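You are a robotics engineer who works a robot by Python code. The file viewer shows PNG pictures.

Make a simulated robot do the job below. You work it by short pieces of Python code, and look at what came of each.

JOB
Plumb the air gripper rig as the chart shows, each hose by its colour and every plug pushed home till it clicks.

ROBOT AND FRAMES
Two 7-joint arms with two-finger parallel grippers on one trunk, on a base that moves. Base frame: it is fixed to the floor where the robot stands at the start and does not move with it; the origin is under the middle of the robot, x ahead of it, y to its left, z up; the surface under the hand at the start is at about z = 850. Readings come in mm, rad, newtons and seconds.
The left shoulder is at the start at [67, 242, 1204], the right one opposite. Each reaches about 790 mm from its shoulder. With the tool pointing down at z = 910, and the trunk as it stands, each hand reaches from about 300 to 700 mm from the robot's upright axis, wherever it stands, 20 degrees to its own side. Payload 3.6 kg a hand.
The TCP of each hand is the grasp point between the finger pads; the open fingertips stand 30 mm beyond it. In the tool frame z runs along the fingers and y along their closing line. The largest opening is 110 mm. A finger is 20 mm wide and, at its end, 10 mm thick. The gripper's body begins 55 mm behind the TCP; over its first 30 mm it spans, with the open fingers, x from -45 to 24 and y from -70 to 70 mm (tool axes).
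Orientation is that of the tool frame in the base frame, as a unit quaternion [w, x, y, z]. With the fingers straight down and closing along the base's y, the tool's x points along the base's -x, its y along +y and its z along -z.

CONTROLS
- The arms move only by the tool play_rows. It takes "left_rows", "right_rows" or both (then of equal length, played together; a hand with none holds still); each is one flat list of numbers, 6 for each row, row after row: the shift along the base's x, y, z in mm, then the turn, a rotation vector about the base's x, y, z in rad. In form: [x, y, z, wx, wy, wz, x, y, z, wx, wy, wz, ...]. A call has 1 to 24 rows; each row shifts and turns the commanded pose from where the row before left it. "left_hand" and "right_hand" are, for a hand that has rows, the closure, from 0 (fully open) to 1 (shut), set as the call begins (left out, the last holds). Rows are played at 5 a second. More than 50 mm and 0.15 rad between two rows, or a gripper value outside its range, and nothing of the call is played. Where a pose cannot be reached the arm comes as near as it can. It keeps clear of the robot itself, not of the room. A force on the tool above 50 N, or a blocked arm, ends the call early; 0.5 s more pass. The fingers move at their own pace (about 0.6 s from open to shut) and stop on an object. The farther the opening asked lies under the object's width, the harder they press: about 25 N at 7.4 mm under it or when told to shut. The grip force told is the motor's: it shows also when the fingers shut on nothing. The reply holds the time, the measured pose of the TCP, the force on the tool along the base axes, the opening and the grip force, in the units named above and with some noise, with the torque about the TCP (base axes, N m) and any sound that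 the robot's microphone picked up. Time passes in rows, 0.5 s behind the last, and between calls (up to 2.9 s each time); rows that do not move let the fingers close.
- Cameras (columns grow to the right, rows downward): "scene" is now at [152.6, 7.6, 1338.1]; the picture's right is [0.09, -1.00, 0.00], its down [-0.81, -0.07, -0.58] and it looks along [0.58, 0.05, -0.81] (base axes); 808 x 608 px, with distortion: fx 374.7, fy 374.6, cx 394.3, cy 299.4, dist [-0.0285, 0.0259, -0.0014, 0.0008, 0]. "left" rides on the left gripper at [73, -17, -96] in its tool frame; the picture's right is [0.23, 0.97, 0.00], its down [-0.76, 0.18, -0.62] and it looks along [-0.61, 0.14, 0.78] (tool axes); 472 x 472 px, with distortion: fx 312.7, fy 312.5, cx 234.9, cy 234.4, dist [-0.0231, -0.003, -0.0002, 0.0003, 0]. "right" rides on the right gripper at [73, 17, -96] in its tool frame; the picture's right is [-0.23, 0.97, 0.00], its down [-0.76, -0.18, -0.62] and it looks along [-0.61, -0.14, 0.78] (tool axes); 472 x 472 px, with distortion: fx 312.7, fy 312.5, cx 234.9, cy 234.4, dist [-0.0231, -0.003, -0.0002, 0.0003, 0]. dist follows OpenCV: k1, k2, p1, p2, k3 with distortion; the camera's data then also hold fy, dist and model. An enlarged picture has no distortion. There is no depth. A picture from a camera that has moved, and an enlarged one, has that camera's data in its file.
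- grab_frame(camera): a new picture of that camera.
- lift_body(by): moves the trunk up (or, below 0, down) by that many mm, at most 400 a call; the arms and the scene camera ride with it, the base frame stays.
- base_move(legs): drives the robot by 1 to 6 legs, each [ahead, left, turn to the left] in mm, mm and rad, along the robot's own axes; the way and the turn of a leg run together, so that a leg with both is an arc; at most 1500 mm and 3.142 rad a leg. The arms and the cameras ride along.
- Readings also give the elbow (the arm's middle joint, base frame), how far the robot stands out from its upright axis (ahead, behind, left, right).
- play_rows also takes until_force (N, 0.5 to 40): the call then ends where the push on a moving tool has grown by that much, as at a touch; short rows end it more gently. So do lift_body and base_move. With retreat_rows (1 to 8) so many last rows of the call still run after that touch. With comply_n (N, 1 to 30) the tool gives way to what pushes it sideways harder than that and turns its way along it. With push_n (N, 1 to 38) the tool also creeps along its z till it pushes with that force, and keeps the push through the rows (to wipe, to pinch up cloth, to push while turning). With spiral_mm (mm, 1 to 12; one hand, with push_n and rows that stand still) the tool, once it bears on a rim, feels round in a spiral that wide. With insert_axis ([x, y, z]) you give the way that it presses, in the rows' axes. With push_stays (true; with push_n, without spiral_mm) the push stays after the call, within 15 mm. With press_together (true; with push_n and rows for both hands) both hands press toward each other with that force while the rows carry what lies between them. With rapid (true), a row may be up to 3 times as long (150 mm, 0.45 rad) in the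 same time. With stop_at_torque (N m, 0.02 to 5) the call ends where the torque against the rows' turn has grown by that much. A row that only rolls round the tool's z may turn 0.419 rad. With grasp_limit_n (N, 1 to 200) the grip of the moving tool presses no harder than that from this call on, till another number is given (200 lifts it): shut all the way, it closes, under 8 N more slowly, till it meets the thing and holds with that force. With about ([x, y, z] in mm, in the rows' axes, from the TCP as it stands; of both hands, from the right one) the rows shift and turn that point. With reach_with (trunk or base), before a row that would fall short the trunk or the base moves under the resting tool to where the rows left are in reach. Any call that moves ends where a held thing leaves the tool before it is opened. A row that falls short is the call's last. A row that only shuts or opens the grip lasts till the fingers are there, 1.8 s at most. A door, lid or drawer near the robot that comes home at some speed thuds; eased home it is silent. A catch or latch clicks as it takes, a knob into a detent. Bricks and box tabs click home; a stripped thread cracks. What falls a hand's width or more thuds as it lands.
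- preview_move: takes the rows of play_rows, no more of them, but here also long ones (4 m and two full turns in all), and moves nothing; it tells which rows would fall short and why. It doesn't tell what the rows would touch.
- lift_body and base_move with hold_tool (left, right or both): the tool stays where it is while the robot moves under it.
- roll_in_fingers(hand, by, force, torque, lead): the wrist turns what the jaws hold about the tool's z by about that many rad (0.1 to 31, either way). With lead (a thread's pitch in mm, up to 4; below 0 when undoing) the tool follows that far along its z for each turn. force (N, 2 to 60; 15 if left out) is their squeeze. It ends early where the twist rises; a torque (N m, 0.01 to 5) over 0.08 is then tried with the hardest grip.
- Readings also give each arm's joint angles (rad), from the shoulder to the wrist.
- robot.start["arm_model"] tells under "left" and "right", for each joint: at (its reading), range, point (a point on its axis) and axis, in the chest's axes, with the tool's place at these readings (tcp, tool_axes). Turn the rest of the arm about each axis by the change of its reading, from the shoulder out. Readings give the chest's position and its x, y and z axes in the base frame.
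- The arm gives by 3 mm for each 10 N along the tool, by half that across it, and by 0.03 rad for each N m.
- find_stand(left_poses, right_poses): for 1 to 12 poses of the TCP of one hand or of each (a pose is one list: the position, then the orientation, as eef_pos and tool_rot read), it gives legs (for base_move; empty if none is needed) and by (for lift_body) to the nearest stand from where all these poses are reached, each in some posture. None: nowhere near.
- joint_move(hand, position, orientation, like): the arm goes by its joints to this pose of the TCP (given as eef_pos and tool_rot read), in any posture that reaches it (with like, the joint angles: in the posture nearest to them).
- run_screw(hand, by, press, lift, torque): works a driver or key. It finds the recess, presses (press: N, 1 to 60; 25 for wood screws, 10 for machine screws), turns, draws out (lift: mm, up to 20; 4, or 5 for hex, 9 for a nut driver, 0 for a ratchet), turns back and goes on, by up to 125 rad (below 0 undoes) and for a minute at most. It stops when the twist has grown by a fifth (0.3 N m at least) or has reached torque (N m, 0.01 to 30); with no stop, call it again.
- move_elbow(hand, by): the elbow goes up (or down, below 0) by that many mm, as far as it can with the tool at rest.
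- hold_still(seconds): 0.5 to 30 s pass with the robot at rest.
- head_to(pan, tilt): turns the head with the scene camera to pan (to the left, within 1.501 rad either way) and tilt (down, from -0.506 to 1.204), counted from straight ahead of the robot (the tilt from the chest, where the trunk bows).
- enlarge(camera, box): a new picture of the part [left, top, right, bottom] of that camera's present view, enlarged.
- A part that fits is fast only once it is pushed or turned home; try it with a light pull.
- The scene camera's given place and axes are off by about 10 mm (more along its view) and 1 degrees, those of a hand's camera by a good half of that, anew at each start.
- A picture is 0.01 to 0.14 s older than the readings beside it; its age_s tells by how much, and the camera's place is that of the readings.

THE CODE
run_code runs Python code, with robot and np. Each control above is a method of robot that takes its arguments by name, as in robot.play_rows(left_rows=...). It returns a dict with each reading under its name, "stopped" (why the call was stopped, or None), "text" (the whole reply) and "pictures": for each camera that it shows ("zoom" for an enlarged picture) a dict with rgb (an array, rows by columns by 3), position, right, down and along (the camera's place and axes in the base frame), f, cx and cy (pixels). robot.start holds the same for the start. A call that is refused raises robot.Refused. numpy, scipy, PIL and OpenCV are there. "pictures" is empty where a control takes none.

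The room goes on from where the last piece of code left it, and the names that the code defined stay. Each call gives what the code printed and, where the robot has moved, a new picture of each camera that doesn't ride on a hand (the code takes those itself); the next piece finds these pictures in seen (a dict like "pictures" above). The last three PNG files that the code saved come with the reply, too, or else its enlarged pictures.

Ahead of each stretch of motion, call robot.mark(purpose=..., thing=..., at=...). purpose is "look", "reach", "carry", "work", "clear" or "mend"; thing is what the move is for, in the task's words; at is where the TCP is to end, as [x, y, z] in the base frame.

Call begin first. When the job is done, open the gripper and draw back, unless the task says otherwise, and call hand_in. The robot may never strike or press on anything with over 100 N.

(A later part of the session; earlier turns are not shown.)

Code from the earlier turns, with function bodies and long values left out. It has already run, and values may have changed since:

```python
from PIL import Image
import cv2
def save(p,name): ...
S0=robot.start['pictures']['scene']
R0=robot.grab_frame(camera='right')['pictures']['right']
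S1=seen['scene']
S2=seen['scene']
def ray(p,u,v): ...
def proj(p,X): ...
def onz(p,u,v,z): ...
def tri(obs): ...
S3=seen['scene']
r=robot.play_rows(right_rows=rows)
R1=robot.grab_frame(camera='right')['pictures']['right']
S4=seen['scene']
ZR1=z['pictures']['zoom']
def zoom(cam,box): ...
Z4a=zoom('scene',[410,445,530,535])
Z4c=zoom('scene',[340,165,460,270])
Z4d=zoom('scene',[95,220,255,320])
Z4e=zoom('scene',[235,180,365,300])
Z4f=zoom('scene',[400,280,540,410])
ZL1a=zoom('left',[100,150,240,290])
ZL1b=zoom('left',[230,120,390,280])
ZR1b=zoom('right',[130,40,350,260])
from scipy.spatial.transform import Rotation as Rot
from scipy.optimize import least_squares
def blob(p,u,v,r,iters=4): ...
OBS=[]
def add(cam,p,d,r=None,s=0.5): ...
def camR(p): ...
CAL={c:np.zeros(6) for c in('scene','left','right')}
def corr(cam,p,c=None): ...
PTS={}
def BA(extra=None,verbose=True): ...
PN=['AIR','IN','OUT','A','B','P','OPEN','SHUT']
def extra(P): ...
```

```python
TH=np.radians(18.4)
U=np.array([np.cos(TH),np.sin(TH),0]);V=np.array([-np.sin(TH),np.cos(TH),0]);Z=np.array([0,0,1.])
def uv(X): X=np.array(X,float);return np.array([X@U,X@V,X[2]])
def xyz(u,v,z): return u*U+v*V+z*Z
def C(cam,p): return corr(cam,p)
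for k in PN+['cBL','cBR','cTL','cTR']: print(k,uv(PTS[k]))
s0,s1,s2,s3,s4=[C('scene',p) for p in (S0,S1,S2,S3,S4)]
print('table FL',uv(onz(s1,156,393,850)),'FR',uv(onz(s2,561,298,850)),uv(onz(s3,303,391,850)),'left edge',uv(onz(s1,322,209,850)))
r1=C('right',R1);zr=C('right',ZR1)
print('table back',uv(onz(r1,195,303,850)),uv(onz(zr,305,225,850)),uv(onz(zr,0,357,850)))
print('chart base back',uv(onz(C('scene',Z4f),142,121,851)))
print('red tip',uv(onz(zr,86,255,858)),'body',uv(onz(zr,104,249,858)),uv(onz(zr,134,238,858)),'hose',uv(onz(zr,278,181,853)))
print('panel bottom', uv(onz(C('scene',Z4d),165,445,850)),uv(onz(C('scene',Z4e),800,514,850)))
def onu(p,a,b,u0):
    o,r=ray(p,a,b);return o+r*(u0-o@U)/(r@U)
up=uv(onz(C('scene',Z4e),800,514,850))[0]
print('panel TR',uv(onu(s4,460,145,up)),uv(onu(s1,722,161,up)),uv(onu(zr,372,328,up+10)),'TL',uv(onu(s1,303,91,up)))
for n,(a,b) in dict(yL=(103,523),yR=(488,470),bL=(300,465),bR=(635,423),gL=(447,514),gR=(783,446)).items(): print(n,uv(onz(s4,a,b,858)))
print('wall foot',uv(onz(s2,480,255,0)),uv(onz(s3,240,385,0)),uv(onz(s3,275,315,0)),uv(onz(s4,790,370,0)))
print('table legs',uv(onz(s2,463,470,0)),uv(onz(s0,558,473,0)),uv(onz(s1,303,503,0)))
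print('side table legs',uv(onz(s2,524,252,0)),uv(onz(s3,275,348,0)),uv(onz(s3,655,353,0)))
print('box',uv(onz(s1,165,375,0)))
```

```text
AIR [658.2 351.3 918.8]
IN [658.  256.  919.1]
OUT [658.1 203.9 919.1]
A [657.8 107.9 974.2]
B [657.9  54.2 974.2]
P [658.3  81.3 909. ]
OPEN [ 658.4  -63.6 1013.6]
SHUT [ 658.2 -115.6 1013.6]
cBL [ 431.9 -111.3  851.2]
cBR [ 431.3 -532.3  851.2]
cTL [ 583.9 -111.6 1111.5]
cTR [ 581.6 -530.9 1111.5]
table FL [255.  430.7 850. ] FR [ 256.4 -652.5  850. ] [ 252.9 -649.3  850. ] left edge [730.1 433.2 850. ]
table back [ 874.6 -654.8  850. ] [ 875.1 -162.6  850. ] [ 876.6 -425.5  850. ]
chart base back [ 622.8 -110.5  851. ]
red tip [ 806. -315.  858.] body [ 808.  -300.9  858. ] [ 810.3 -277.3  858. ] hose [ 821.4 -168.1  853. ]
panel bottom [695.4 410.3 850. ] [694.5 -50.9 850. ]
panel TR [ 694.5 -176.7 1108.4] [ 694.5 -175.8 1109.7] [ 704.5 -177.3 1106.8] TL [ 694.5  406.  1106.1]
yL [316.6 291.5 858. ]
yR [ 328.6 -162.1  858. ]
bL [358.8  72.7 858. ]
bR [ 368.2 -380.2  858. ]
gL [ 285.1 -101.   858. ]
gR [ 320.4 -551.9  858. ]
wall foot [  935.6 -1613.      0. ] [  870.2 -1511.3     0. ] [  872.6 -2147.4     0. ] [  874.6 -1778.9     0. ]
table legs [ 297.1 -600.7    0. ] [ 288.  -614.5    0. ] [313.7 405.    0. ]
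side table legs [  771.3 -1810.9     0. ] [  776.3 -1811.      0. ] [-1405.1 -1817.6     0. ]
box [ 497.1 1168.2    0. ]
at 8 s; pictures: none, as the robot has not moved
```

```python
AM=robot.start['arm_model']
def Rv(w): return Rot.from_rotvec(np.array(w,float)).as_matrix()
def q2R(q): return Rot.from_quat([q[1],q[2],q[3],q[0]]).as_matrix()
def R2q(R): q=Rot.from_matrix(R).as_quat();return [float(q[3]),float(q[0]),float(q[1]),float(q[2])]
def rod(a,t):
    K=np.array([[0,-a[2],a[1]],[a[2],0,-a[0]],[-a[1],a[0],0]]);return np.eye(3)+np.sin(t)*K+(1-np.cos(t))*K@K
for h in AM:
    for k in('at','range','point','axis','tcp','tool_axes'): AM[h][k]=np.array(AM[h][k],float)
    AM[h]['axis']/=np.linalg.norm(AM[h]['axis'],axis=1)[:,None]
def fk(h,q):
    m=AM[h];R=np.eye(3);t=np.zeros(3);P=[];A=[]
    for i in range(7):
        P.append(R@m['point'][i]+t);A.append(R@m['axis'][i])
        Ri=rod(m['axis'][i],q[i]-m['at'][i]);ti=m['point'][i]-Ri@m['point'][i]
        t=R@ti+t;R=R@Ri
    return R@m['tcp']+t,R@m['tool_axes'].T,np.array(P),np.array(A)
def chest(bu,bv,hd,dz=0,pitch=0.1311,fwd=44.7):
    Rz=Rv([0,0,TH+hd]);return xyz(bu,bv,1206.2+dz)+Rz@np.array([fwd,0,0]),Rz@Rv([0,pitch,0])
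def ik(h,pos,R,ch,q0,w=0.0,qref=None):
    cp,cR=ch;p=cR.T@(pos-cp);Rt=cR.T@R;m=AM[h];lo,hi=m['range'].T
    qref=np.array(q0) if qref is None else qref
    def f(q):
        a,b,P,_=fk(h,q);return np.r_[a-p,200*Rot.from_matrix(b@Rt.T).as_rotvec(),0.3*(q-qref)]
    s=least_squares(f,np.clip(q0,lo+.02,hi-.02),bounds=(lo+.01,hi-.01))
    a,b,P,_=fk(h,s.x)
    return s.x,np.linalg.norm(s.fun[:6]),cp+P@cR.T
def toolR(head,tilt,roll=0):
    # head: plug direction in table frame (0=into panel, +=left); tilt from vertical toward tip; roll>0 hand leans to plug's left
    a=np.cos(head)*U+np.sin(head)*V
    z=np.sin(tilt)*a-np.cos(tilt)*Z; x=-np.cos(tilt)*a-np.sin(tilt)*Z; y=np.cross(z,x)
    return Rv(-roll*a)@np.stack([x,y,z],1)
d=np.radians
np.set_printoptions(precision=2,suppress=True,linewidth=160)
rng=np.random.default_rng(0)
def sols(h,G,R,ch,n=14):
    out=[]
    lo,hi=AM[h]['range'].T
    for i in range(n):
        q,e,P=ik(h,G-24*R[:,2],R,ch,rng.uniform(lo,hi)*0.8)
        if e<1: out.append((q,P))
    return out
for name,h,G,R,ch in [('bL','left',xyz(359,70,857),toolR(d(90),d(30)),chest(0,0,0)),('AIR','left',xyz(642,351,919),toolR(0,d(30)),chest(0,200,0)),
  ('bR','right',xyz(368,-377,857),toolR(d(-90),d(30)),chest(0,0,0)),('IN','right',xyz(642,256,919),toolR(0,d(30)),chest(0,260,0))]:
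    print(name)
    for q,P in sorted(sols(h,G,R,ch),key=lambda s:-s[1][3][2]): print('  ',q,'elbow',uv(P[3]).round())
```

```text
bL
   [ 1.92 -0.18 -2.34  1.72 -1.76  1.51 -0.32] elbow [ 364.  165. 1250.]
   [ 1.7  -0.01 -2.1   1.72 -2.18  1.9  -0.45] elbow [ 376.  212. 1189.]
AIR
   [ 1.9   0.37 -2.24  1.44  1.52 -0.91  1.54] elbow [ 361.  533. 1246.]
   [ 1.04  0.34 -0.83  1.44  1.07 -1.79  1.26] elbow [ 314.  525. 1035.]
   [ 0.81 -0.39  0.19  1.44  2.14  1.85  2.43] elbow [268. 328. 995.]
   [ 0.81 -0.39  0.19  1.44  0.18 -1.85  0.46] elbow [268. 328. 995.]
   [ 0.81 -0.39  0.19  1.44  0.18 -1.85  0.46] elbow [268. 328. 995.]
   [ 0.85  0.07 -0.38  1.44  0.77 -1.95  1.  ] elbow [290. 451. 987.]
   [ 0.79 -0.3   0.07  1.44  0.31 -1.9   0.58] elbow [271. 352. 986.]
bR
   [ 1.99  0.82 -2.56  2.12 -2.44  1.58 -0.67] elbow [ 285. -460. 1245.]
   [ 1.99  0.82 -2.56  2.12 -2.44  1.58 -0.67] elbow [ 285. -460. 1245.]
   [ 0.31 -0.39  0.38  2.12 -0.16 -2.19  1.59] elbow [ 144. -133.  921.]
   [ 0.31 -0.39  0.38  2.12 -0.16 -2.19  1.59] elbow [ 144. -133.  921.]
   [ 0.31 -0.39  0.38  2.12 -0.16 -2.19  1.59] elbow [ 144. -133.  921.]
   [ 0.31 -0.39  0.38  2.12 -0.16 -2.19  1.59] elbow [ 144. -133.  921.]
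   [ 0.24 -0.14  0.19  2.12  0.31 -2.58  2.06] elbow [ 125. -204.  899.]
IN
   [ 2.   -0.19 -2.56  1.14 -1.54  0.73 -1.99] elbow [ 361.   93. 1269.]
   [ 1.77  0.02 -2.07  1.14  1.61 -1.12  1.63] elbow [ 376.   39. 1212.]
   [ 1.73  0.03 -2.    1.14  1.57 -1.17  1.63] elbow [ 377.   34. 1202.]
   [ 1.55  0.08 -1.68  1.14  1.39 -1.4   1.61] elbow [ 373.   21. 1155.]
   [ 1.54  0.08 -1.65  1.14  1.37 -1.41  1.6 ] elbow [ 373.   21. 1151.]
   [ 1.21  0.01 -1.07  1.14  1.03 -1.72  1.45] elbow [ 346.   39. 1070.]
   [ 0.9  -0.39 -0.25  1.14  0.26 -1.8   0.94] elbow [ 283.  144. 1018.]
   [ 0.9  -0.39 -0.25  1.14  0.26 -1.8   0.94] elbow [ 283.  144. 1018.]
   [ 0.9  -0.39 -0.25  1.14  0.26 -1.8   0.94] elbow [ 283.  144. 1018.]
   [ 0.9  -0.39 -0.25  1.14  2.27  1.8   2.95] elbow [ 283.  144. 1018.]
   [ 0.9  -0.39 -0.25  1.14  2.27  1.8   2.95] elbow [ 283.  144. 1018.]
   [ 0.92 -0.33 -0.34  1.14  0.36 -1.82  1.01] elbow [ 290.  129. 1017.]
at 8 s; pictures: none, as the robot has not moved
```

```python
HUE={'y':(15,35),'g':(50,85),'b':(100,118),'r':None}
def cmask(p,c):
    hsv=cv2.cvtColor(np.asarray(p['rgb']).astype(np.uint8),cv2.COLOR_RGB2HSV).astype(int)
    H,S_,V_=hsv[...,0],hsv[...,1],hsv[...,2]
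    m=((H<8)|(H>172)) if c=='r' else (H>=HUE[c][0])&(H<=HUE[c][1])
    return (m&(S_>135)&(V_>45)).astype(np.uint8)
PL,PR=26.,8.1
def plugpts(F,a,roll,L=None,R=None):
    # F: centre of body's front face, a: axis toward tip
    L=L or PL;R=R or PR
    s=np.cross(Z,a);s/=np.linalg.norm(s);n=np.cross(a,s)
    ring=np.array([R*(np.cos(t)*s+np.sin(t)*n) for t in roll+np.arange(6)*np.pi/3])
    return np.r_[F+ring,F-L*a+ring]
def axis(hd,pit=0): return np.cos(pit)*(np.cos(hd)*U+np.sin(hd)*V)+np.sin(pit)*Z
def contour(p,c,at):
    m=cv2.morphologyEx(cmask(p,c),cv2.MORPH_OPEN,np.ones((3,3),np.uint8))
    n,lab,st,ce=cv2.connectedComponentsWithStats(m)
    ys,xs=np.nonzero(m);i=np.argmin((xs-at[0])**2+(ys-at[1])**2)
    mm=(lab==lab[ys[i],xs[i]]).astype(np.uint8)
    cs=max(cv2.findContours(mm,cv2.RETR_EXTERNAL,cv2.CHAIN_APPROX_NONE)[0],key=len)
    hull=cv2.convexHull(cs);pts=cs[:,0].astype(float)
    keep=[cv2.pointPolygonTest(hull,(float(x),float(y)),True)<1.5 for x,y in pts]
    return pts[keep][::2]
def hulldist(P2,pts):
    h=P2[cv2.convexHull(P2.astype(np.float32),returnPoints=False)[:,0]]
    e=np.roll(h,-1,0)-h;n=np.stack([e[:,1],-e[:,0]],1);n/=np.linalg.norm(n,axis=1)[:,None]+1e-9
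    if ((h.mean(0)-h[0])@n[0])>0:n=-n
    return ((pts[:,None,:]-h[None])*n[None]).sum(2).max(1)+0.5
def drawplug(p,F,a,roll,img=None,col=(255,0,255)):
    img=np.asarray(p['rgb']).astype(np.uint8).copy() if img is None else img
    q=proj(p,plugpts(F,a,roll));I=lambda x:tuple(int(round(v*16)) for v in x)
    for i in range(6):
        for j,k in((i,(i+1)%6),(6+i,6+(i+1)%6),(i,i+6)): cv2.line(img,I(q[j]),I(q[k]),col,1,cv2.LINE_AA,4)
    t=proj(p,[F+14*a,F-34*a]);cv2.line(img,I(t[0]),I(t[1]),(0,255,255),1,cv2.LINE_AA,4)
    return img
def fitplug(pics,c,mid,hd,zc=857,freez=False,dims=False):
    cs=[contour(p,c,proj(p,mid)[0]) for p in pics]
    F0=mid+13*axis(hd)
    def un(x): return np.array([x[0],x[1],x[3] if freez else zc]),axis(x[2]),(x[4] if dims else None),(x[5] if dims else None)
    def f(x):
        F,a,L,R=un(x);return np.concatenate([hulldist(proj(p,plugpts(F,a,0,L,R)),k) for p,k in zip(pics,cs)])
    best=None
    s=least_squares(f,[F0[0],F0[1],hd,zc,PL,PR],loss='soft_l1',x_scale=[1,1,.05,1,1,1])
    F,a,L,R=un(s.x)
    return dict(F=F,a=a,hd=s.x[2],L=L,R=R,rms=np.sqrt((s.fun**2).mean()))
def zoomat(cam,X,half,full=None):
    full=full or robot.grab_frame(camera=cam)['pictures'][cam]
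    c=proj(C(cam,full),X)[0];H,W=full['rgb'].shape[:2];hw=half*W/H
    c=np.clip(c,[hw,half],[W-hw,H-half])
    return zoom(cam,[c[0]-hw,c[1]-half,c[0]+hw,c[1]+half])
def crop(img,c,h=110,out=300):
    M=np.array([[out/(2*h),0,out/2-c[0]*out/(2*h)],[0,out/(2*h),out/2-c[1]*out/(2*h)]]);return cv2.warpAffine(img,M,(out,out))
PLUG={};tiles=[]
for n,(a,b) in dict(yL=(103,523),yR=(488,470),bL=(300,465),bR=(635,423),gL=(447,514),gR=(783,446)).items():
    mid=onz(s4,a,b,857);zp=C('scene',zoomat('scene',mid,48,S4))
    f=fitplug([zp],n[0],mid,d(90 if n[1]=='L' else -90),dims=True);PLUG[n]=f
    print(n,uv(f['F']),np.degrees(f['hd']).round(1),round(f['L'],1),round(f['R'],2),round(f['rms'],2))
    tiles.append(crop(drawplug(zp,f['F'],f['a'],0),proj(zp,mid)[0],150,400))
Image.fromarray(np.vstack([np.hstack(tiles[:3]),np.hstack(tiles[3:])])).save('fit.png')
```

```text
yL [317.04 303.26 857.  ] 91.4 23.8 7.92 0.42
yR [ 330.07 -174.39  857.  ] -88.5 23.9 7.98 0.46
bL [358.64  83.23 857.  ] 91.3 23.6 7.86 0.4
bR [ 369.33 -394.13  857.  ] -88.9 23.8 7.72 0.86
gL [284.33 -89.12 857.  ] 94.3 23.6 7.71 0.76
gR [ 321.59 -564.55  857.  ] -85.6 23.8 7.69 0.97
at 8 s; pictures: fit.png
```

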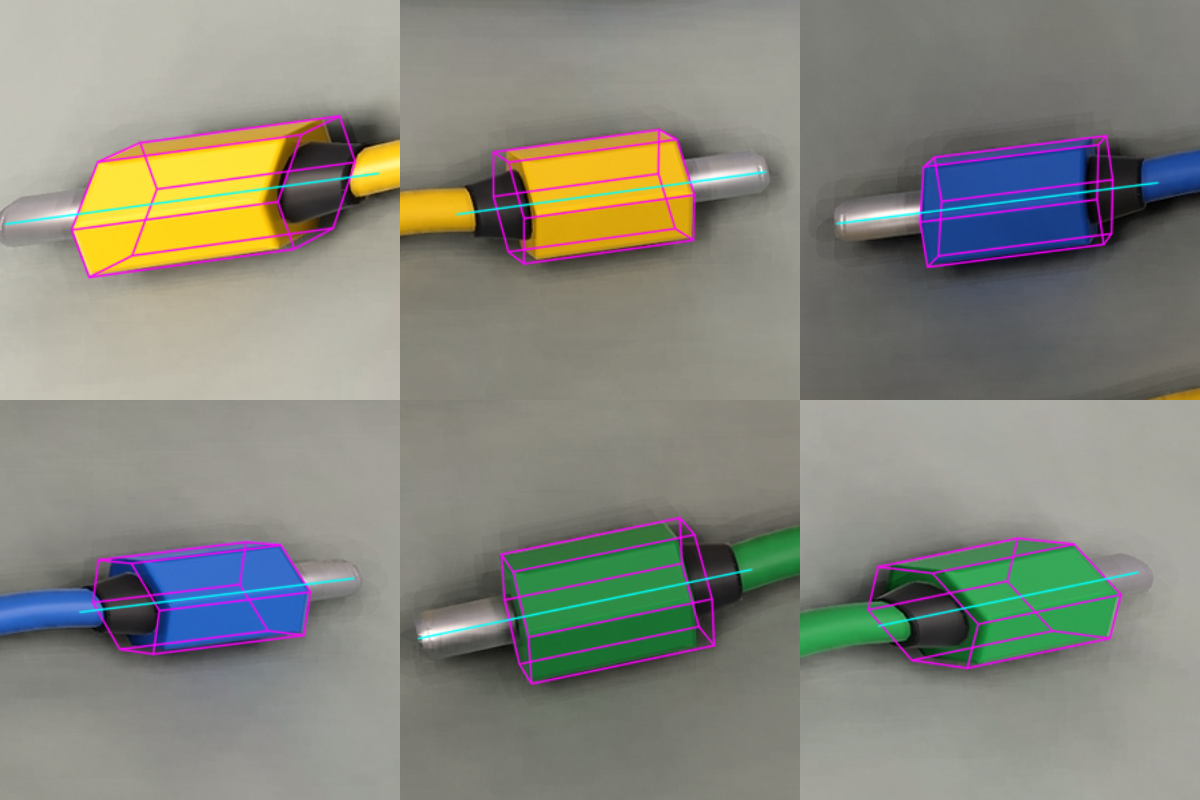

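```python
PL,PR=24.,8.
print('base front',uv(onz(s0,390,545,250)),uv(onz(s0,390,545,150)))
def ike(h,G,R,ch,q0,ez):
    cp,cR=ch;pos=G-24*R[:,2];p=cR.T@(pos-cp);Rt=cR.T@R;lo,hi=AM[h]['range'].T
    def f(q):
        a,b,P,_=fk(h,q);return np.r_[a-p,200*Rot.from_matrix(b@Rt.T).as_rotvec(),0.03*((cp+cR@P[3])[2]-ez)]
    s=least_squares(f,np.clip(q0,lo+.02,hi-.02),bounds=(lo+.01,hi-.01))
    a,b,P,_=fk(h,s.x);return s.x,round(np.linalg.norm(s.fun[:6]),1),uv(cp+cR@P[3]).round()
qLn=[1.8,.2,-2.1,1.7,1.4,-1.4,2.3];qRp=[1.9,.5,-2.2,1.8,-1.8,1.3,-1.2]
for bv in(-150,-50,50,150,250):
    ch=chest(0,bv,0);print('stand v',bv)
    for ez in(1150,1250):
        print('  bL',*ike('left',xyz(359,68,857),toolR(d(91),d(30)),ch,qLn,ez))
        print('  bR',*ike('right',xyz(369,-379,857),toolR(d(-89),d(30)),ch,qRp,ez))
    print('  AIR',*ike('left',xyz(643,351,919),toolR(0,d(30)),ch,qLn,1220))
    print('  IN',*ike('right',xyz(643,256,919),toolR(0,d(30)),ch,qRp,1220))
```

```text
base front [200.6  -33.65 250.  ] [204.21 -33.52 150.  ]
stand v -150
  bL [ 2.04  0.26 -2.56  1.85  2.24 -1.24  2.99] 75.6 [ 360.  156. 1283.]
  bR [ 1.55  0.58 -1.96  2.04 -2.7   2.17 -0.79] 0.0 [ 335. -539. 1150.]
  bL [ 2.04  0.26 -2.56  1.85  2.24 -1.24  2.99] 75.6 [ 360.  156. 1283.]
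  bR [ 1.93  0.33 -2.42  2.04 -2.15  1.55 -0.38] 0.0 [ 363. -474. 1250.]
  AIR [ 1.87  0.91 -2.31  1.06  2.17 -0.69  0.18] 0.0 [ 272.  325. 1220.]
  IN [ 1.41 -0.39 -1.57  0.83 -2.65  0.92 -2.04] 198.8 [ 330. -246. 1125.]
stand v -50
  bL [ 2.11 -0.14 -2.56  1.73  2.52 -1.15  2.99] 68.8 [ 355.  132. 1302.]
  bR [ 1.49  0.92 -1.9   2.12 -2.85  2.15 -1.02] 0.0 [ 269. -522. 1150.]
  bL [ 2.11 -0.14 -2.56  1.73  2.52 -1.15  2.99] 68.8 [ 355.  132. 1302.]
  bR [ 1.97  0.65 -2.53  2.12 -2.35  1.56 -0.55] 0.0 [ 319. -468. 1250.]
  AIR [ 1.85  0.89 -2.16  1.33  1.7  -0.77  0.75] 0.0 [ 279.  418. 1220.]
  IN [ 1.44 -0.39 -1.57  0.76 -2.63  1.07 -2.15] 125.3 [ 332. -146. 1132.]
stand v 50
  bL [ 2.14 -0.39 -2.56  1.58  2.72 -1.1   2.99] 59.0 [ 330.  158. 1300.]
  bR [ 1.49  1.2  -1.89  2.09 -2.85  1.96 -1.2 ] 0.0 [ 198. -472. 1165.]
  bL [ 2.14 -0.39 -2.56  1.58  2.72 -1.1   2.99] 59.0 [ 330.  158. 1301.]
  bR [ 2.01  1.02 -2.56  2.09 -2.55  1.6  -0.87] 0.0 [ 241. -449. 1234.]
  AIR [ 1.83  0.76 -2.1   1.46  1.51 -0.89  1.15] 0.0 [ 308.  487. 1220.]
  IN [ 1.47 -0.39 -1.57  0.66 -2.61  1.22 -2.3 ] 57.9 [ 334.  -46. 1140.]
stand v 150
  bL [ 1.98 -0.39 -2.42  1.35  2.7  -1.21  2.99] 92.4 [ 340.  255. 1261.]
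  bR [ 1.05  1.4  -1.39  1.94 -2.85  1.8  -1.46] 0.0 [ 132. -394. 1158.]
  bL [ 1.98 -0.39 -2.42  1.35  2.7  -1.21  2.99] 92.4 [ 340.  255. 1261.]
  bR [ 2.06  1.3  -2.56  1.94 -2.61  1.54 -1.2 ] 0.0 [ 166. -388. 1216.]
  AIR [ 1.81  0.55 -2.07  1.47  1.46 -1.    1.43] 0.0 [ 343.  533. 1220.]
  IN [ 1.61 -0.39 -1.96  0.53 -2.12  1.21 -2.38] 0.3 [ 340.   52. 1168.]
stand v 250
  bL [ 1.78 -0.39 -2.2   1.12  2.51 -1.31  2.99] 134.4 [ 344.  351. 1208.]
  bR [ 0.33  1.43 -0.59  1.68 -2.77  1.61 -1.71] 0.0 [ 100. -298. 1150.]
  bL [ 1.78 -0.39 -2.2   1.12  2.51 -1.31  2.99] 134.4 [ 344.  351. 1208.]
  bR [ 2.1   1.43 -2.56  1.69 -2.53  1.37 -1.47] 0.0 [ 129. -298. 1204.]
  AIR [ 1.8   0.3  -2.07  1.37  1.5  -1.07  1.59] 0.0 [ 370.  558. 1220.]
  IN [ 1.8  -0.04 -2.14  1.1  -2.04  1.07 -2.1 ] 0.0 [ 375.   45. 1220.]
at 8 s; pictures: none, as the robot has not moved
```

```python
ST={}
def upd(r,show=True):
    for k,v in r.items():
        if k not in('pictures','text'): ST[k]=v
    ST['text']=r['text']
    if show:
        for l in r['text'].split('\n'):
            if not any(l.startswith(s) for s in('left_eef','right_eef','left_tool_rot','right_tool_rot','chest axes','left_elbow','right_elbow','trunk travel','head pan','chest pos')): print(l)
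        for h in('left','right'): print(h,'tcp uv',uv(ST[h+'_eef_pos']),'elbow',uv(ST[h+'_elbow']).round())
    return r
upd(r,False)
def pose(h): return np.array(ST[h+'_eef_pos'],float),q2R(ST[h+'_tool_rot'])
def basepose():
    x,y,hd=ST['robot x, y, heading'];return uv([x,y,0])[:2],hd-TH
def legto(u,v,hd):
    x,y,h0=ST['robot x, y, heading'];dw=xyz(u,v,0)[:2]-np.array([x,y]);dh=TH+hd-h0
    # constant body twist that ends at the goal
    c,s=np.cos(h0),np.sin(h0);db=np.array([c*dw[0]+s*dw[1],-s*dw[0]+c*dw[1]])
    if abs(dh)>1e-4:
        A=np.array([[np.sin(dh),-(1-np.cos(dh))],[1-np.cos(dh),np.sin(dh)]])/dh;db=np.linalg.solve(A,db)
    return [float(db[0]),float(db[1]),float(dh)]
leg=legto(-5,-70,0);print(leg)
robot.mark(purpose='reach',thing='blue hose',at=list(xyz(359,20,960)))
upd(robot.base_move(legs=[leg]))
print(basepose())
upd(robot.head_to(pan=0.0,tilt=0.9),False);
```

```text
[4.594467993909362, -68.90330273020966, 0.32214058236695664]
time_s: 9.7
left_ft_force: [0.2, 0.1, 0.1]
left_torque: [0.02, -0.02, -0.01]
left_grip_width: 110.0
left_finger_force: 0.1
left_joint angles: [2.539, 1.119, -1.965, 1.841, 2.861, -2.318, 1.562]
right_ft_force: [-0.6, -0.5, 0.4]
right_torque: [0.0, -0.03, 0.0]
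right_grip_width: 110.1
right_finger_force: 0.0
right_joint angles: [2.541, 0.295, -1.957, 1.253, -1.534, 2.152, -3.011]
robot x, y, heading: [15.3, -65.3, 0.325]
stands out: [530.0, 298.0, 583.0, 382.0]
left tcp uv [ 402.    285.61 1212.  ] elbow [ 176.  440. 1313.]
right tcp uv [ 471.5  -169.81 1304.  ] elbow [ 275. -373. 1426.]
(array([ -6.09, -66.79]), np.float64(0.0038594176330433716))
at 11 s; pictures: scene
```

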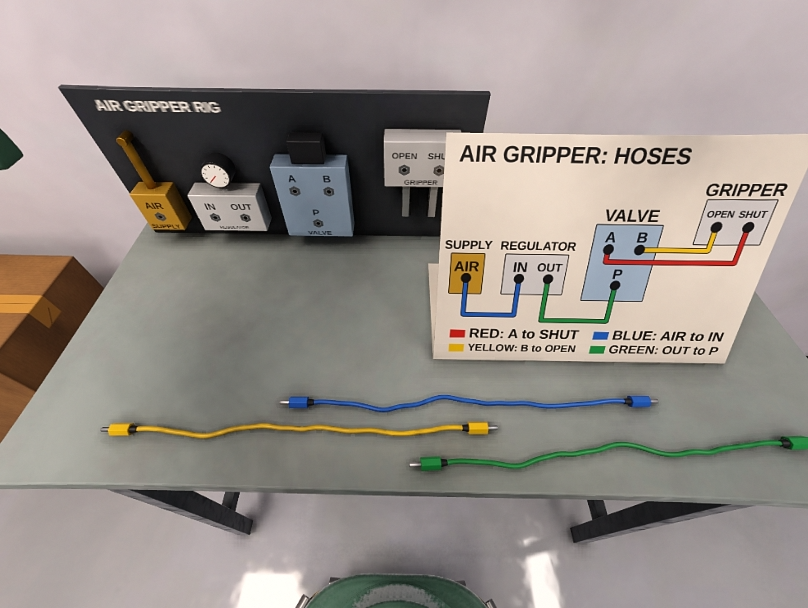

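```python
S5=seen['scene'];s5=C('scene',S5)
def addport(cam,p,n,s=1.0,guess=None):
    q=C(cam,p);c=proj(q,PTS[n])[0] if guess is None else guess
    r=p['f']*5.0/np.linalg.norm(PTS[n]-q['position'])
    # seed at darkest smoothed spot
    g=cv2.GaussianBlur(np.asarray(p['rgb']).astype(np.float32).max(2),(0,0),max(r*0.35,0.8));R=int(r*1.5)
    x0,y0=max(int(c[0])-R,0),max(int(c[1])-R,0);w=g[y0:int(c[1])+R+1,x0:int(c[0])+R+1];j=np.unravel_index(w.argmin(),w.shape)
    u,v=blob(p,x0+j[1],y0+j[0],r)
    OBS.append((cam,p,n,u,v,s));return np.array([u,v])-c
for grp in(['AIR','IN','OUT'],['A','B','P'],['OPEN','SHUT']):
    zp=zoomat('scene',np.mean([PTS[n] for n in grp],0),50,S5)
    for n in grp: print(n,addport('scene',zp,n))
add('scene',S5,dict(cAIR=(466,278),cIN=(519,278),cOUT=(548,279),cA=(608,250),cB=(639,250),cP=(615,286),cOPEN=(716,227),cSHUT=(748,227)),6.5,.5)
BA(extra)
for k in PN: print(k,uv(PTS[k]))
s5=C('scene',S5)
for n in('bL','bR'):
    mid=PLUG[n]['F']-12*PLUG[n]['a'];zp=C('scene',zoomat('scene',mid,48,S5))
    f=fitplug([zp],n[0],mid,PLUG[n]['hd']);PLUG[n]=f;print(n,uv(f['F']),np.degrees(f['hd']).round(1),round(f['rms'],2))
ZG=24.;GB=14.5;TILT=d(30)
def grasp_pose(f,tilt=TILT,back=0):
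    R=toolR(f['hd'],tilt);G=f['F']-GB*f['a'];return G-(ZG+back)*R[:,2],R
def mkrows(p0,R0,way,ease=True):
    # way: list of (pos,R,nrows)
    rows=[];p=np.array(p0,float);R=R0
    for (p1,R1,n) in way:
        w=Rot.from_matrix(R1@R.T).as_rotvec();dp=p1-p
        for i in range(n): rows.append(np.r_[dp/n,w/n])
        p=np.array(p1,float);R=R1
    return np.array(rows)
def nrows(p0,R0,p1,R1,step=40,ang=0.125):
    return max(1,int(np.ceil(max(np.linalg.norm(p1-p0)/step,Rot.from_matrix(R1@R0.T).magnitude()/ang))))
def fl(r): return [float(x) for x in np.ravel(r)]
for h,n in(('left','bL'),('right','bR')):
    p1,R1=grasp_pose(PLUG[n],back=70);p0,R0=pose(h)
    rows=mkrows(p0,R0,[(p1,R1,nrows(p0,R0,p1,R1))]);print(h,len(rows),uv(p1),robot.preview_move(**{h+'_rows':fl(rows)})['text'])
```

```text
AIR [2.74 0.5 ]
IN [2.42 0.91]
OUT [2.1  1.06]
A [1.94 1.36]
B [2.54 1.52]
P [2.34 1.19]
OPEN [2.73 1.16]
SHUT [2.51 1.05]
scene [-0.23 -0.53 -0.87] [-9.24 -5.02 15.64]
left [-0.12 -0.13  0.3 ] [ 0.35  0.07 10.44]
right [ 0.3   0.16 -0.3 ] [-4.1  -0.45  0.32]
rms 0.486631099288157
out 87 scene cBR [ 0.81 -3.91]
AIR [663.15 354.43 915.36]
IN [662.31 257.96 916.19]
OUT [662.36 205.45 916.2 ]
A [661.43 108.59 972.17]
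B [661.49  54.46 972.17]
P [662.19  81.81 906.37]
OPEN [ 660.39  -63.95 1012.92]
SHUT [ 660.3  -116.18 1012.9 ]
bL [359.22  83.07 857.  ] 91.7 0.98
bR [ 369.52 -394.55  857.  ] -89.5 1.42
left 14 [361.03  21.6  938.41] left hand would fall short: row 12, 13, 14 (row 12: joint 3, 7 at its end (1 is at the shoulder); short by 10.0 mm and 0.052 rad; another posture of the arm reaches the last pose; with reach_with the robot looks for a place from which the rows are in reach)
right 14 [ 369.   -333.05  938.41] every row is in reach
at 11 s; pictures: scene, 041_zoom.png, 042_zoom.png, 043_zoom.png
```

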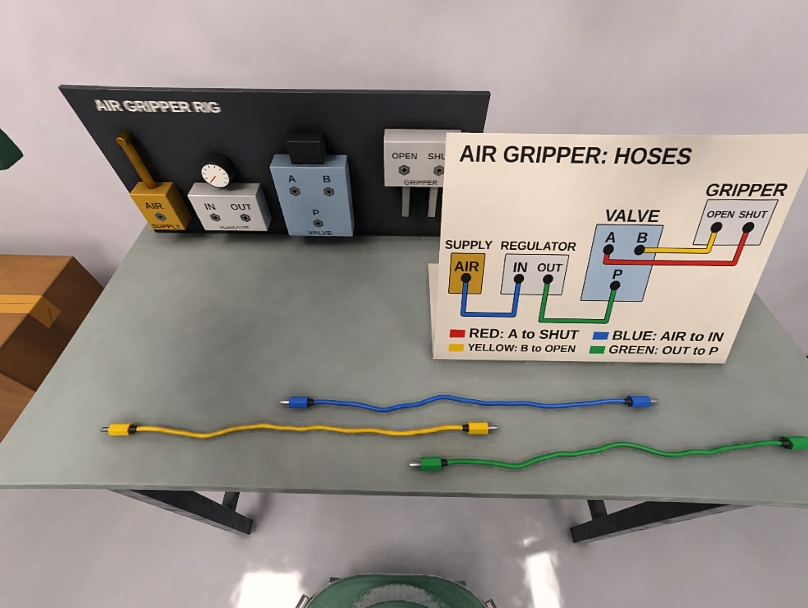

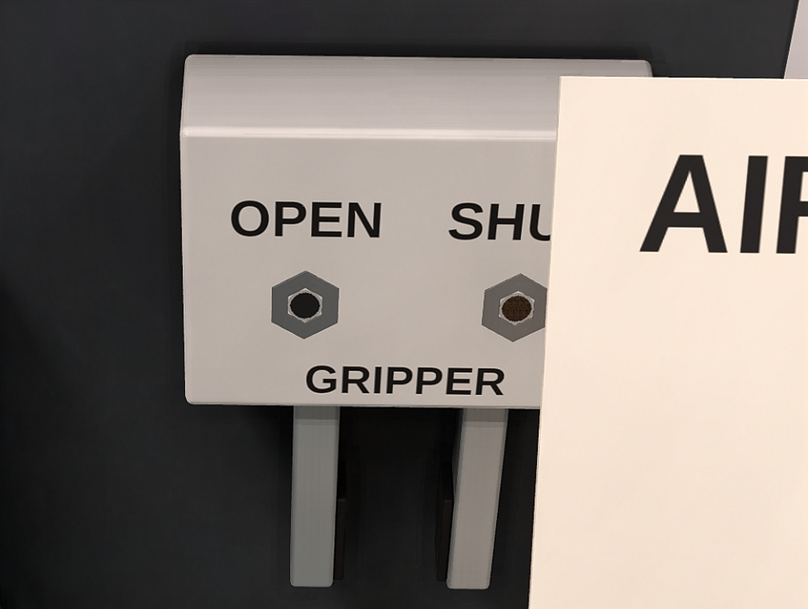

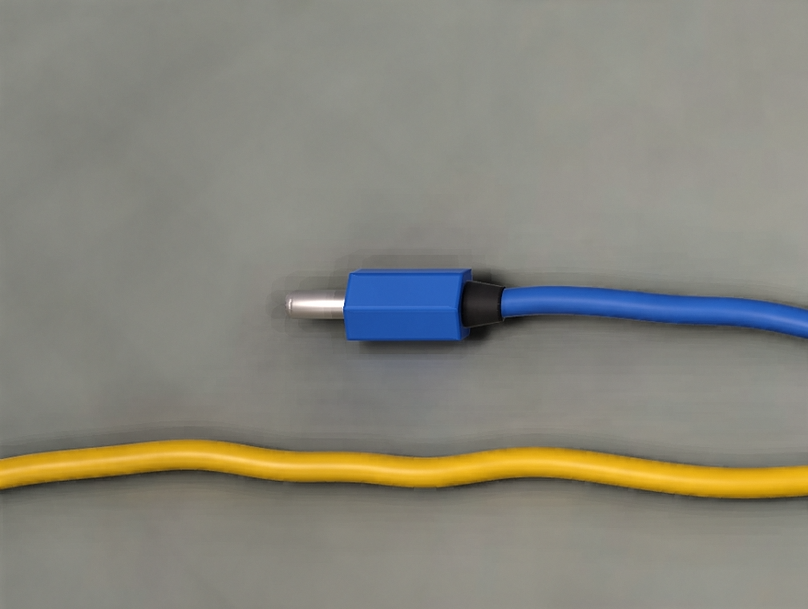

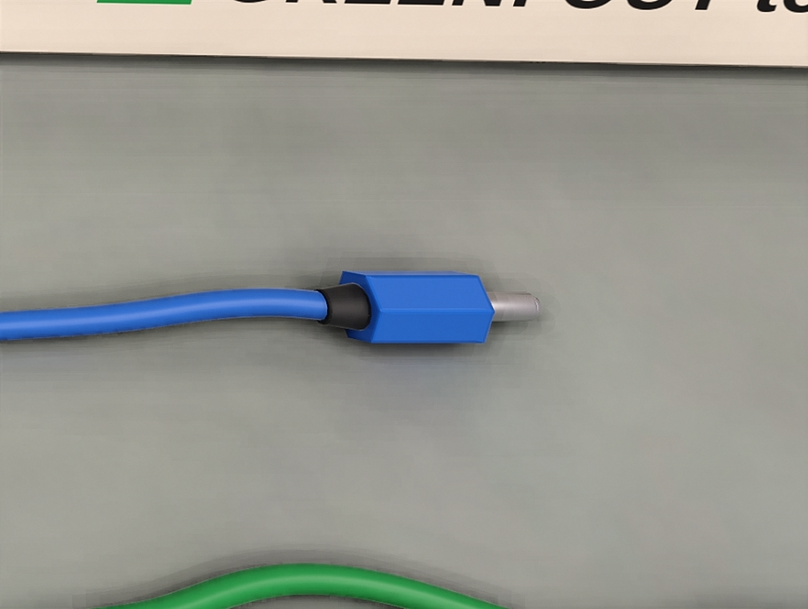

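```python
def chestnow(): return np.array(ST['chest position'],float),np.array(ST['chest axes'],float).T
def fkw(h,q,ch=None):
    cp,cR=ch or chestnow();a,b,P,_=fk(h,q);return cp+cR@a,cR@b,cp+P@cR.T
for back in(70,120):
    p1,R1=grasp_pose(PLUG['bL'],back=back)
    for ez in(1200,1260):
        q1,e,el=ike('left',p1+24*R1[:,2],R1,chestnow(),[1.9,0,-2.3,1.7,-1.8,1.5,-.3],ez);print(back,q1,e,el)
p1,R1=grasp_pose(PLUG['bL'],back=80)
q1,e,el=ike('left',p1+24*R1[:,2],R1,chestnow(),[1.9,0,-2.3,1.7,-1.8,1.5,-.3],1260)
q0=np.array(ST['left_joint angles'])
for t in np.linspace(0,1,11):
    a,b,P=fkw('left',q0+(q1-q0)*t);print(round(t,1),uv(a).round(),uv(b[:,2]),uv(P[5]).round())
```

```text
70 [ 1.72  0.17 -1.92  1.87 -2.34  2.18 -0.61] 0.0 [ 372.  199. 1200.]
70 [ 1.93  0.07 -2.14  1.87 -1.98  1.82 -0.43] 0.0 [ 368.  170. 1260.]
120 [ 1.71  0.13 -1.76  1.83 -2.48  2.45 -0.78] 0.0 [ 373.  186. 1200.]
120 [ 1.92  0.07 -1.97  1.83 -2.06  2.06 -0.55] 0.0 [ 368.  168. 1260.]
0.0 [ 401.  284. 1212.] [-0. -0. -1.] [ 401.  284. 1402.]
0.1 [ 475.  257. 1202.] [ 0.29  0.07 -0.96] [ 421.  244. 1383.]
0.2 [ 552.  216. 1210.] [ 0.61  0.06 -0.79] [ 436.  204. 1360.]
0.3 [ 607.  145. 1233.] [ 0.84 -0.1  -0.53] [ 447.  165. 1334.]
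0.4 [ 614.   44. 1247.] [ 0.85 -0.43 -0.3 ] [ 453.  125. 1304.]
0.5 [ 567.  -58. 1228.] [ 0.6  -0.76 -0.24] [ 452.   87. 1272.]
0.6 [ 481. -123. 1169.] [ 0.18 -0.91 -0.37] [ 446.   50. 1239.]
0.7 [ 395. -128. 1086.] [-0.21 -0.75 -0.63] [ 434.   14. 1206.]
0.8 [ 343.  -83. 1010.] [-0.38 -0.34 -0.86] [ 416.  -19. 1173.]
0.9 [338. -24. 961.] [-0.29  0.14 -0.95] [ 393.  -50. 1141.]
1.0 [361.  17. 947.] [-0.01  0.5  -0.87] [ 364.  -78. 1112.]
at 11 s; pictures: none, as the robot has not moved
```

```python
def clos(w): return float(1-w/110.)
def go(way,grip={},show=True,prev=True,**kw):
    # way: {hand:[(pos,R),...]} same count of waypoints for both hands
    step=kw.pop('step',40);ang=kw.pop('ang',0.125)
    cur={h:pose(h) for h in way};K=len(next(iter(way.values())));W={h:[] for h in way};last=dict(cur)
    for k in range(K):
        n=max(nrows(*last[h],*way[h][k][:2],step,ang) for h in way)
        n=max([n]+[way[h][k][2] for h in way if len(way[h][k])>2])
        for h in way: W[h].append((way[h][k][0],way[h][k][1],n));last[h]=way[h][k][:2]
    rows={h+'_rows':fl(mkrows(*cur[h],W[h])) for h in way}
    if prev:
        t=robot.preview_move(**rows)['text']
        if 'short' in t or prev=='only':
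            print('PREVIEW:',t);return None
    g={h+'_hand':v for h,v in grip.items()}
    return upd(robot.play_rows(**rows,**g,**kw),show)
pR,RR=grasp_pose(PLUG['bR']);pL,RL=grasp_pose(PLUG['bL'])
robot.mark(purpose='reach',thing='blue hose, right plug',at=list(pR))
r=go({'right':[(pR+60*Z,RR)]},{'right':clos(28)})
if r:
    p1=pL+180*Z-10*U
    q1,e,el=ike('left',p1+24*RL[:,2],RL,chestnow(),[1.9,0,-2.3,1.7,-1.8,1.5,-.3],1310);print(q1,e,el)
    robot.mark(purpose='reach',thing='blue hose, left plug',at=list(pL))
    upd(robot.joint_move(hand='left',position=fl(p1),orientation=R2q(RL),like=fl(q1)))
```

```text
time_s: 14.1
left_ft_force: [0.1, -0.3, -0.4]
left_torque: [0.0, -0.02, -0.04]
left_grip_width: 110.0
left_finger_force: 0.1
left_joint angles: [2.539, 1.119, -1.967, 1.841, 2.861, -2.318, 1.562]
right_ft_force: [0.1, -0.8, 0.0]
right_torque: [0.02, 0.01, 0.0]
right_grip_width: 28.3
right_finger_force: 0.1
right_joint angles: [2.039, 0.721, -2.36, 2.192, -2.337, 1.803, -0.705]
right joints allow a turn about the tool's z of: [4.014, -2.443]
robot x, y, heading: [15.2, -65.2, 0.324]
stands out: [460.0, 298.0, 583.0, 508.0]
left tcp uv [ 401.31  283.21 1211.9 ] elbow [ 175.  442. 1317.]
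right tcp uv [ 368.47 -367.71  935.8 ] elbow [ 303. -500. 1267.]
[ 2.08  0.29 -1.89  2.05 -2.04  2.19 -0.66] 0.0 [ 347.  238. 1310.]
time_s: 21.1
left_ft_force: [0.1, 0.2, -0.3]
left_torque: [-0.01, 0.0, 0.03]
left_grip_width: 110.0
left_finger_force: 0.0
left_joint angles: [2.096, 0.288, -1.904, 2.051, -2.014, 2.161, -0.651]
right_ft_force: [-0.3, 0.4, -0.3]
right_torque: [0.02, 0.01, -0.03]
right_grip_width: 28.3
right_finger_force: 0.1
right_joint angles: [2.03, 0.719, -2.36, 2.187, -2.34, 1.798, -0.703]
robot x, y, heading: [15.2, -65.2, 0.324]
stands out: [435.0, 298.0, 369.0, 507.0]
left tcp uv [ 351.48   56.44 1057.8 ] elbow [ 347.  234. 1316.]
right tcp uv [ 368.95 -367.86  935.7 ] elbow [ 302. -499. 1265.]
at 21 s; pictures: scene
```

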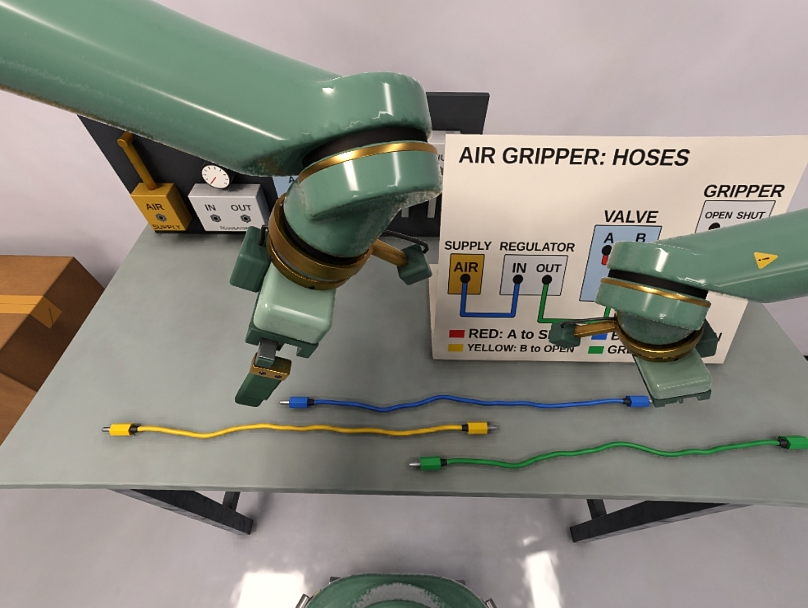

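```python
S6=seen['scene']
La=robot.grab_frame(camera='left')['pictures']['left'];Ra=robot.grab_frame(camera='right')['pictures']['right']
ZLa=zoomat('left',PLUG['bL']['F']-12*PLUG['bL']['a'],45,La);ZRa=zoomat('right',PLUG['bR']['F']-12*PLUG['bR']['a'],50,Ra)
t=[np.asarray(La['rgb']),drawplug(C('left',ZLa),PLUG['bL']['F'],PLUG['bL']['a'],0),np.asarray(Ra['rgb']),drawplug(C('right',ZRa),PLUG['bR']['F'],PLUG['bR']['a'],0)]
Image.fromarray(np.vstack([np.hstack(t[:2]),np.hstack(t[2:])]).astype(np.uint8)).save('h.png')
ZH=zoom('scene',[150,160,480,410]);zh=C('scene',ZH);img=np.asarray(ZH['rgb']).astype(np.uint8).copy()
def drawtool(p,h,img,boxes):
    P,R=pose(h)
    for (x0,x1,y0,y1,z0,z1,col) in boxes:
        c=np.array([[x,y,z] for x in(x0,x1) for y in(y0,y1) for z in(z0,z1)]);q=proj(p,P+c@R.T)
        for i in range(8):
            for b in(1,2,4):
                if not i&b: cv2.line(img,tuple(int(v) for v in q[i]),tuple(int(v) for v in q[i|b]),col,1,cv2.LINE_AA)
    return img
Image.fromarray(drawtool(zh,'left',img,[(-45,24,-70,70,-85,-55,(255,0,0)),(-10,10,55,65,0,30,(255,0,255)),(-10,10,-65,-55,0,30,(255,0,255)),(71,75,-19,-15,-98,-94,(255,255,0))])).save('hand.png')
```

```text
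at 21 s; pictures: h.png, hand.png
```

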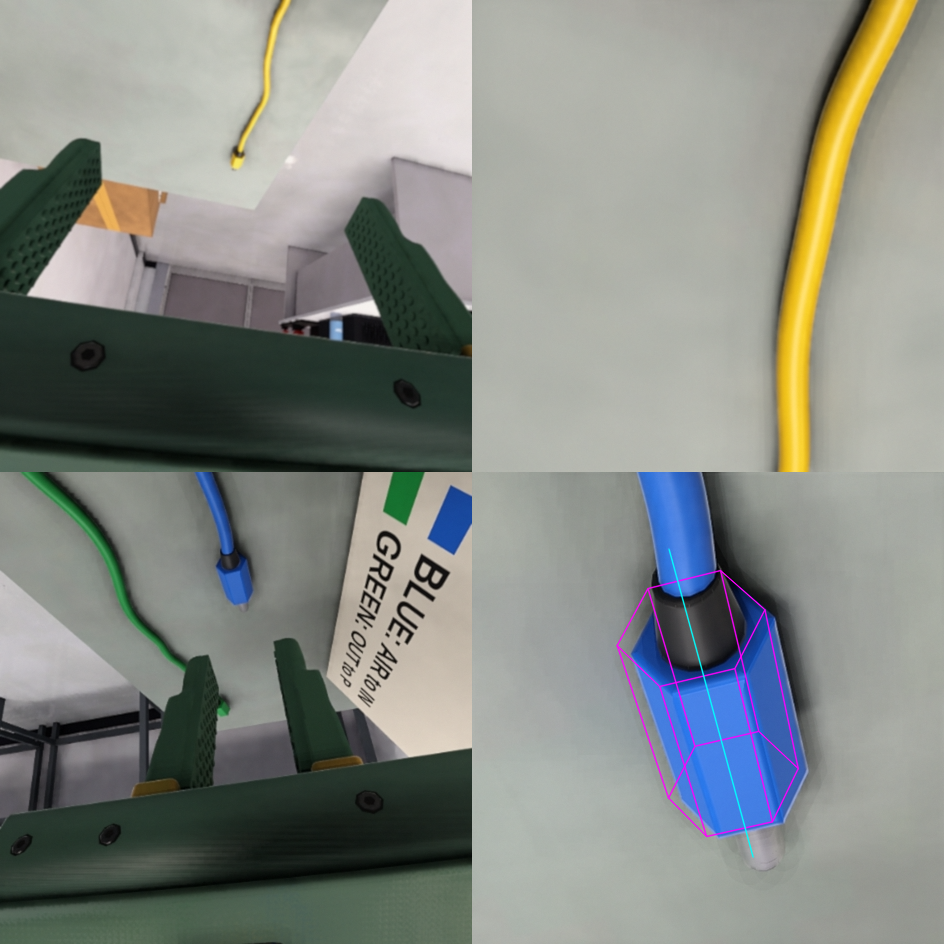

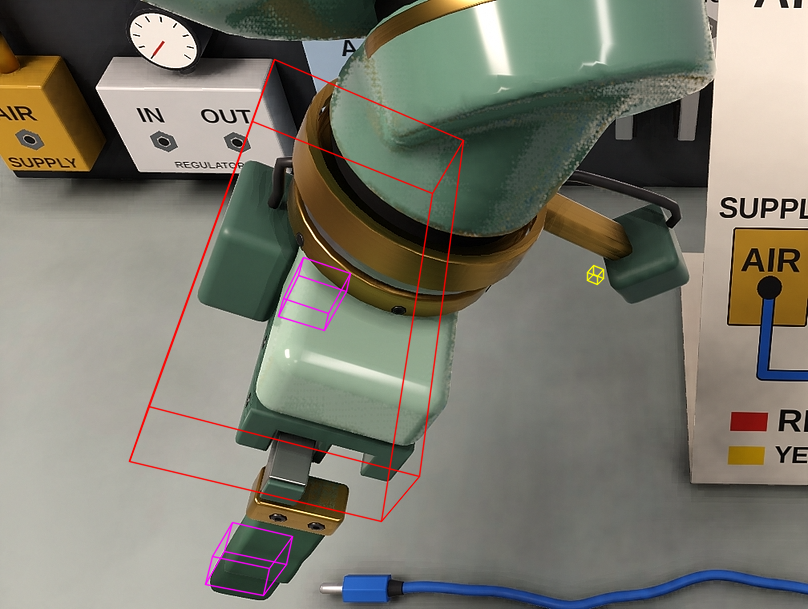

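```python
robot.mark(purpose='reach',thing='blue hose, left plug',at=list(pL))
r=go({'left':[(pL+55*Z,RL)]},{'left':clos(28)})
Lb=robot.grab_frame(camera='left')['pictures']['left']
ZLb=zoomat('left',PLUG['bL']['F']-12*PLUG['bL']['a'],50,Lb)
ZSbL=zoomat('scene',PLUG['bL']['F']-12*PLUG['bL']['a'],48);ZSbR=zoomat('scene',PLUG['bR']['F']-12*PLUG['bR']['a'],48)
t=[]
for n,h,zp,zs in(('bL','left',ZLb,ZSbL),('bR','right',ZRa,ZSbR)):
    mid=PLUG[n]['F']-12*PLUG[n]['a']
    f=fitplug([C(h,zp)],'b',mid,PLUG[n]['hd']);print(n,'hand only',uv(f['F']),np.degrees(f['hd']).round(1),round(f['rms'],2))
    f2=fitplug([C(h,zp)],'b',mid,PLUG[n]['hd'],freez=True);print(n,'hand freez',uv(f2['F']),np.degrees(f2['hd']).round(1),round(f2['rms'],2))
    t.append(drawplug(C(h,zp),f['F'],f['a'],0));t.append(crop(drawplug(C('scene',zs),f['F'],f['a'],0),(404,304),200,472))
Image.fromarray(np.vstack([np.hstack(t[:2]),np.hstack(t[2:])]).astype(np.uint8)).save('h.png');save(Lb,'Lb.png')
```

```text
time_s: 22.2
left_ft_force: [1.2, 0.5, -0.3]
left_torque: [-0.04, -0.01, 0.0]
left_grip_width: 27.7
left_finger_force: 0.0
left_joint angles: [1.827, 0.225, -2.066, 1.957, -2.192, 1.97, -0.49]
right_ft_force: [0.2, -0.6, 0.8]
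right_torque: [0.01, -0.02, -0.01]
right_grip_width: 28.3
right_finger_force: 0.0
right_joint angles: [2.032, 0.719, -2.36, 2.187, -2.339, 1.798, -0.703]
left joints allow a turn about the tool's z of: [2.618, -3.84]
robot x, y, heading: [15.2, -65.2, 0.324]
stands out: [446.0, 298.0, 353.0, 507.0]
left tcp uv [358.63  57.96 933.4 ] elbow [ 365.  219. 1233.]
right tcp uv [ 368.91 -367.64  935.9 ] elbow [ 302. -499. 1265.]
bL hand only [360.23  83.25 857.  ] 91.9 2.41
bL hand freez [359.72  85.86 854.52] 91.9 0.9
bR hand only [ 370.81 -395.11  857.  ] -89.5 3.0
bR hand freez [ 370.41 -399.38  853.25] -89.2 0.8
at 22 s; pictures: scene, h.png, Lb.png
```

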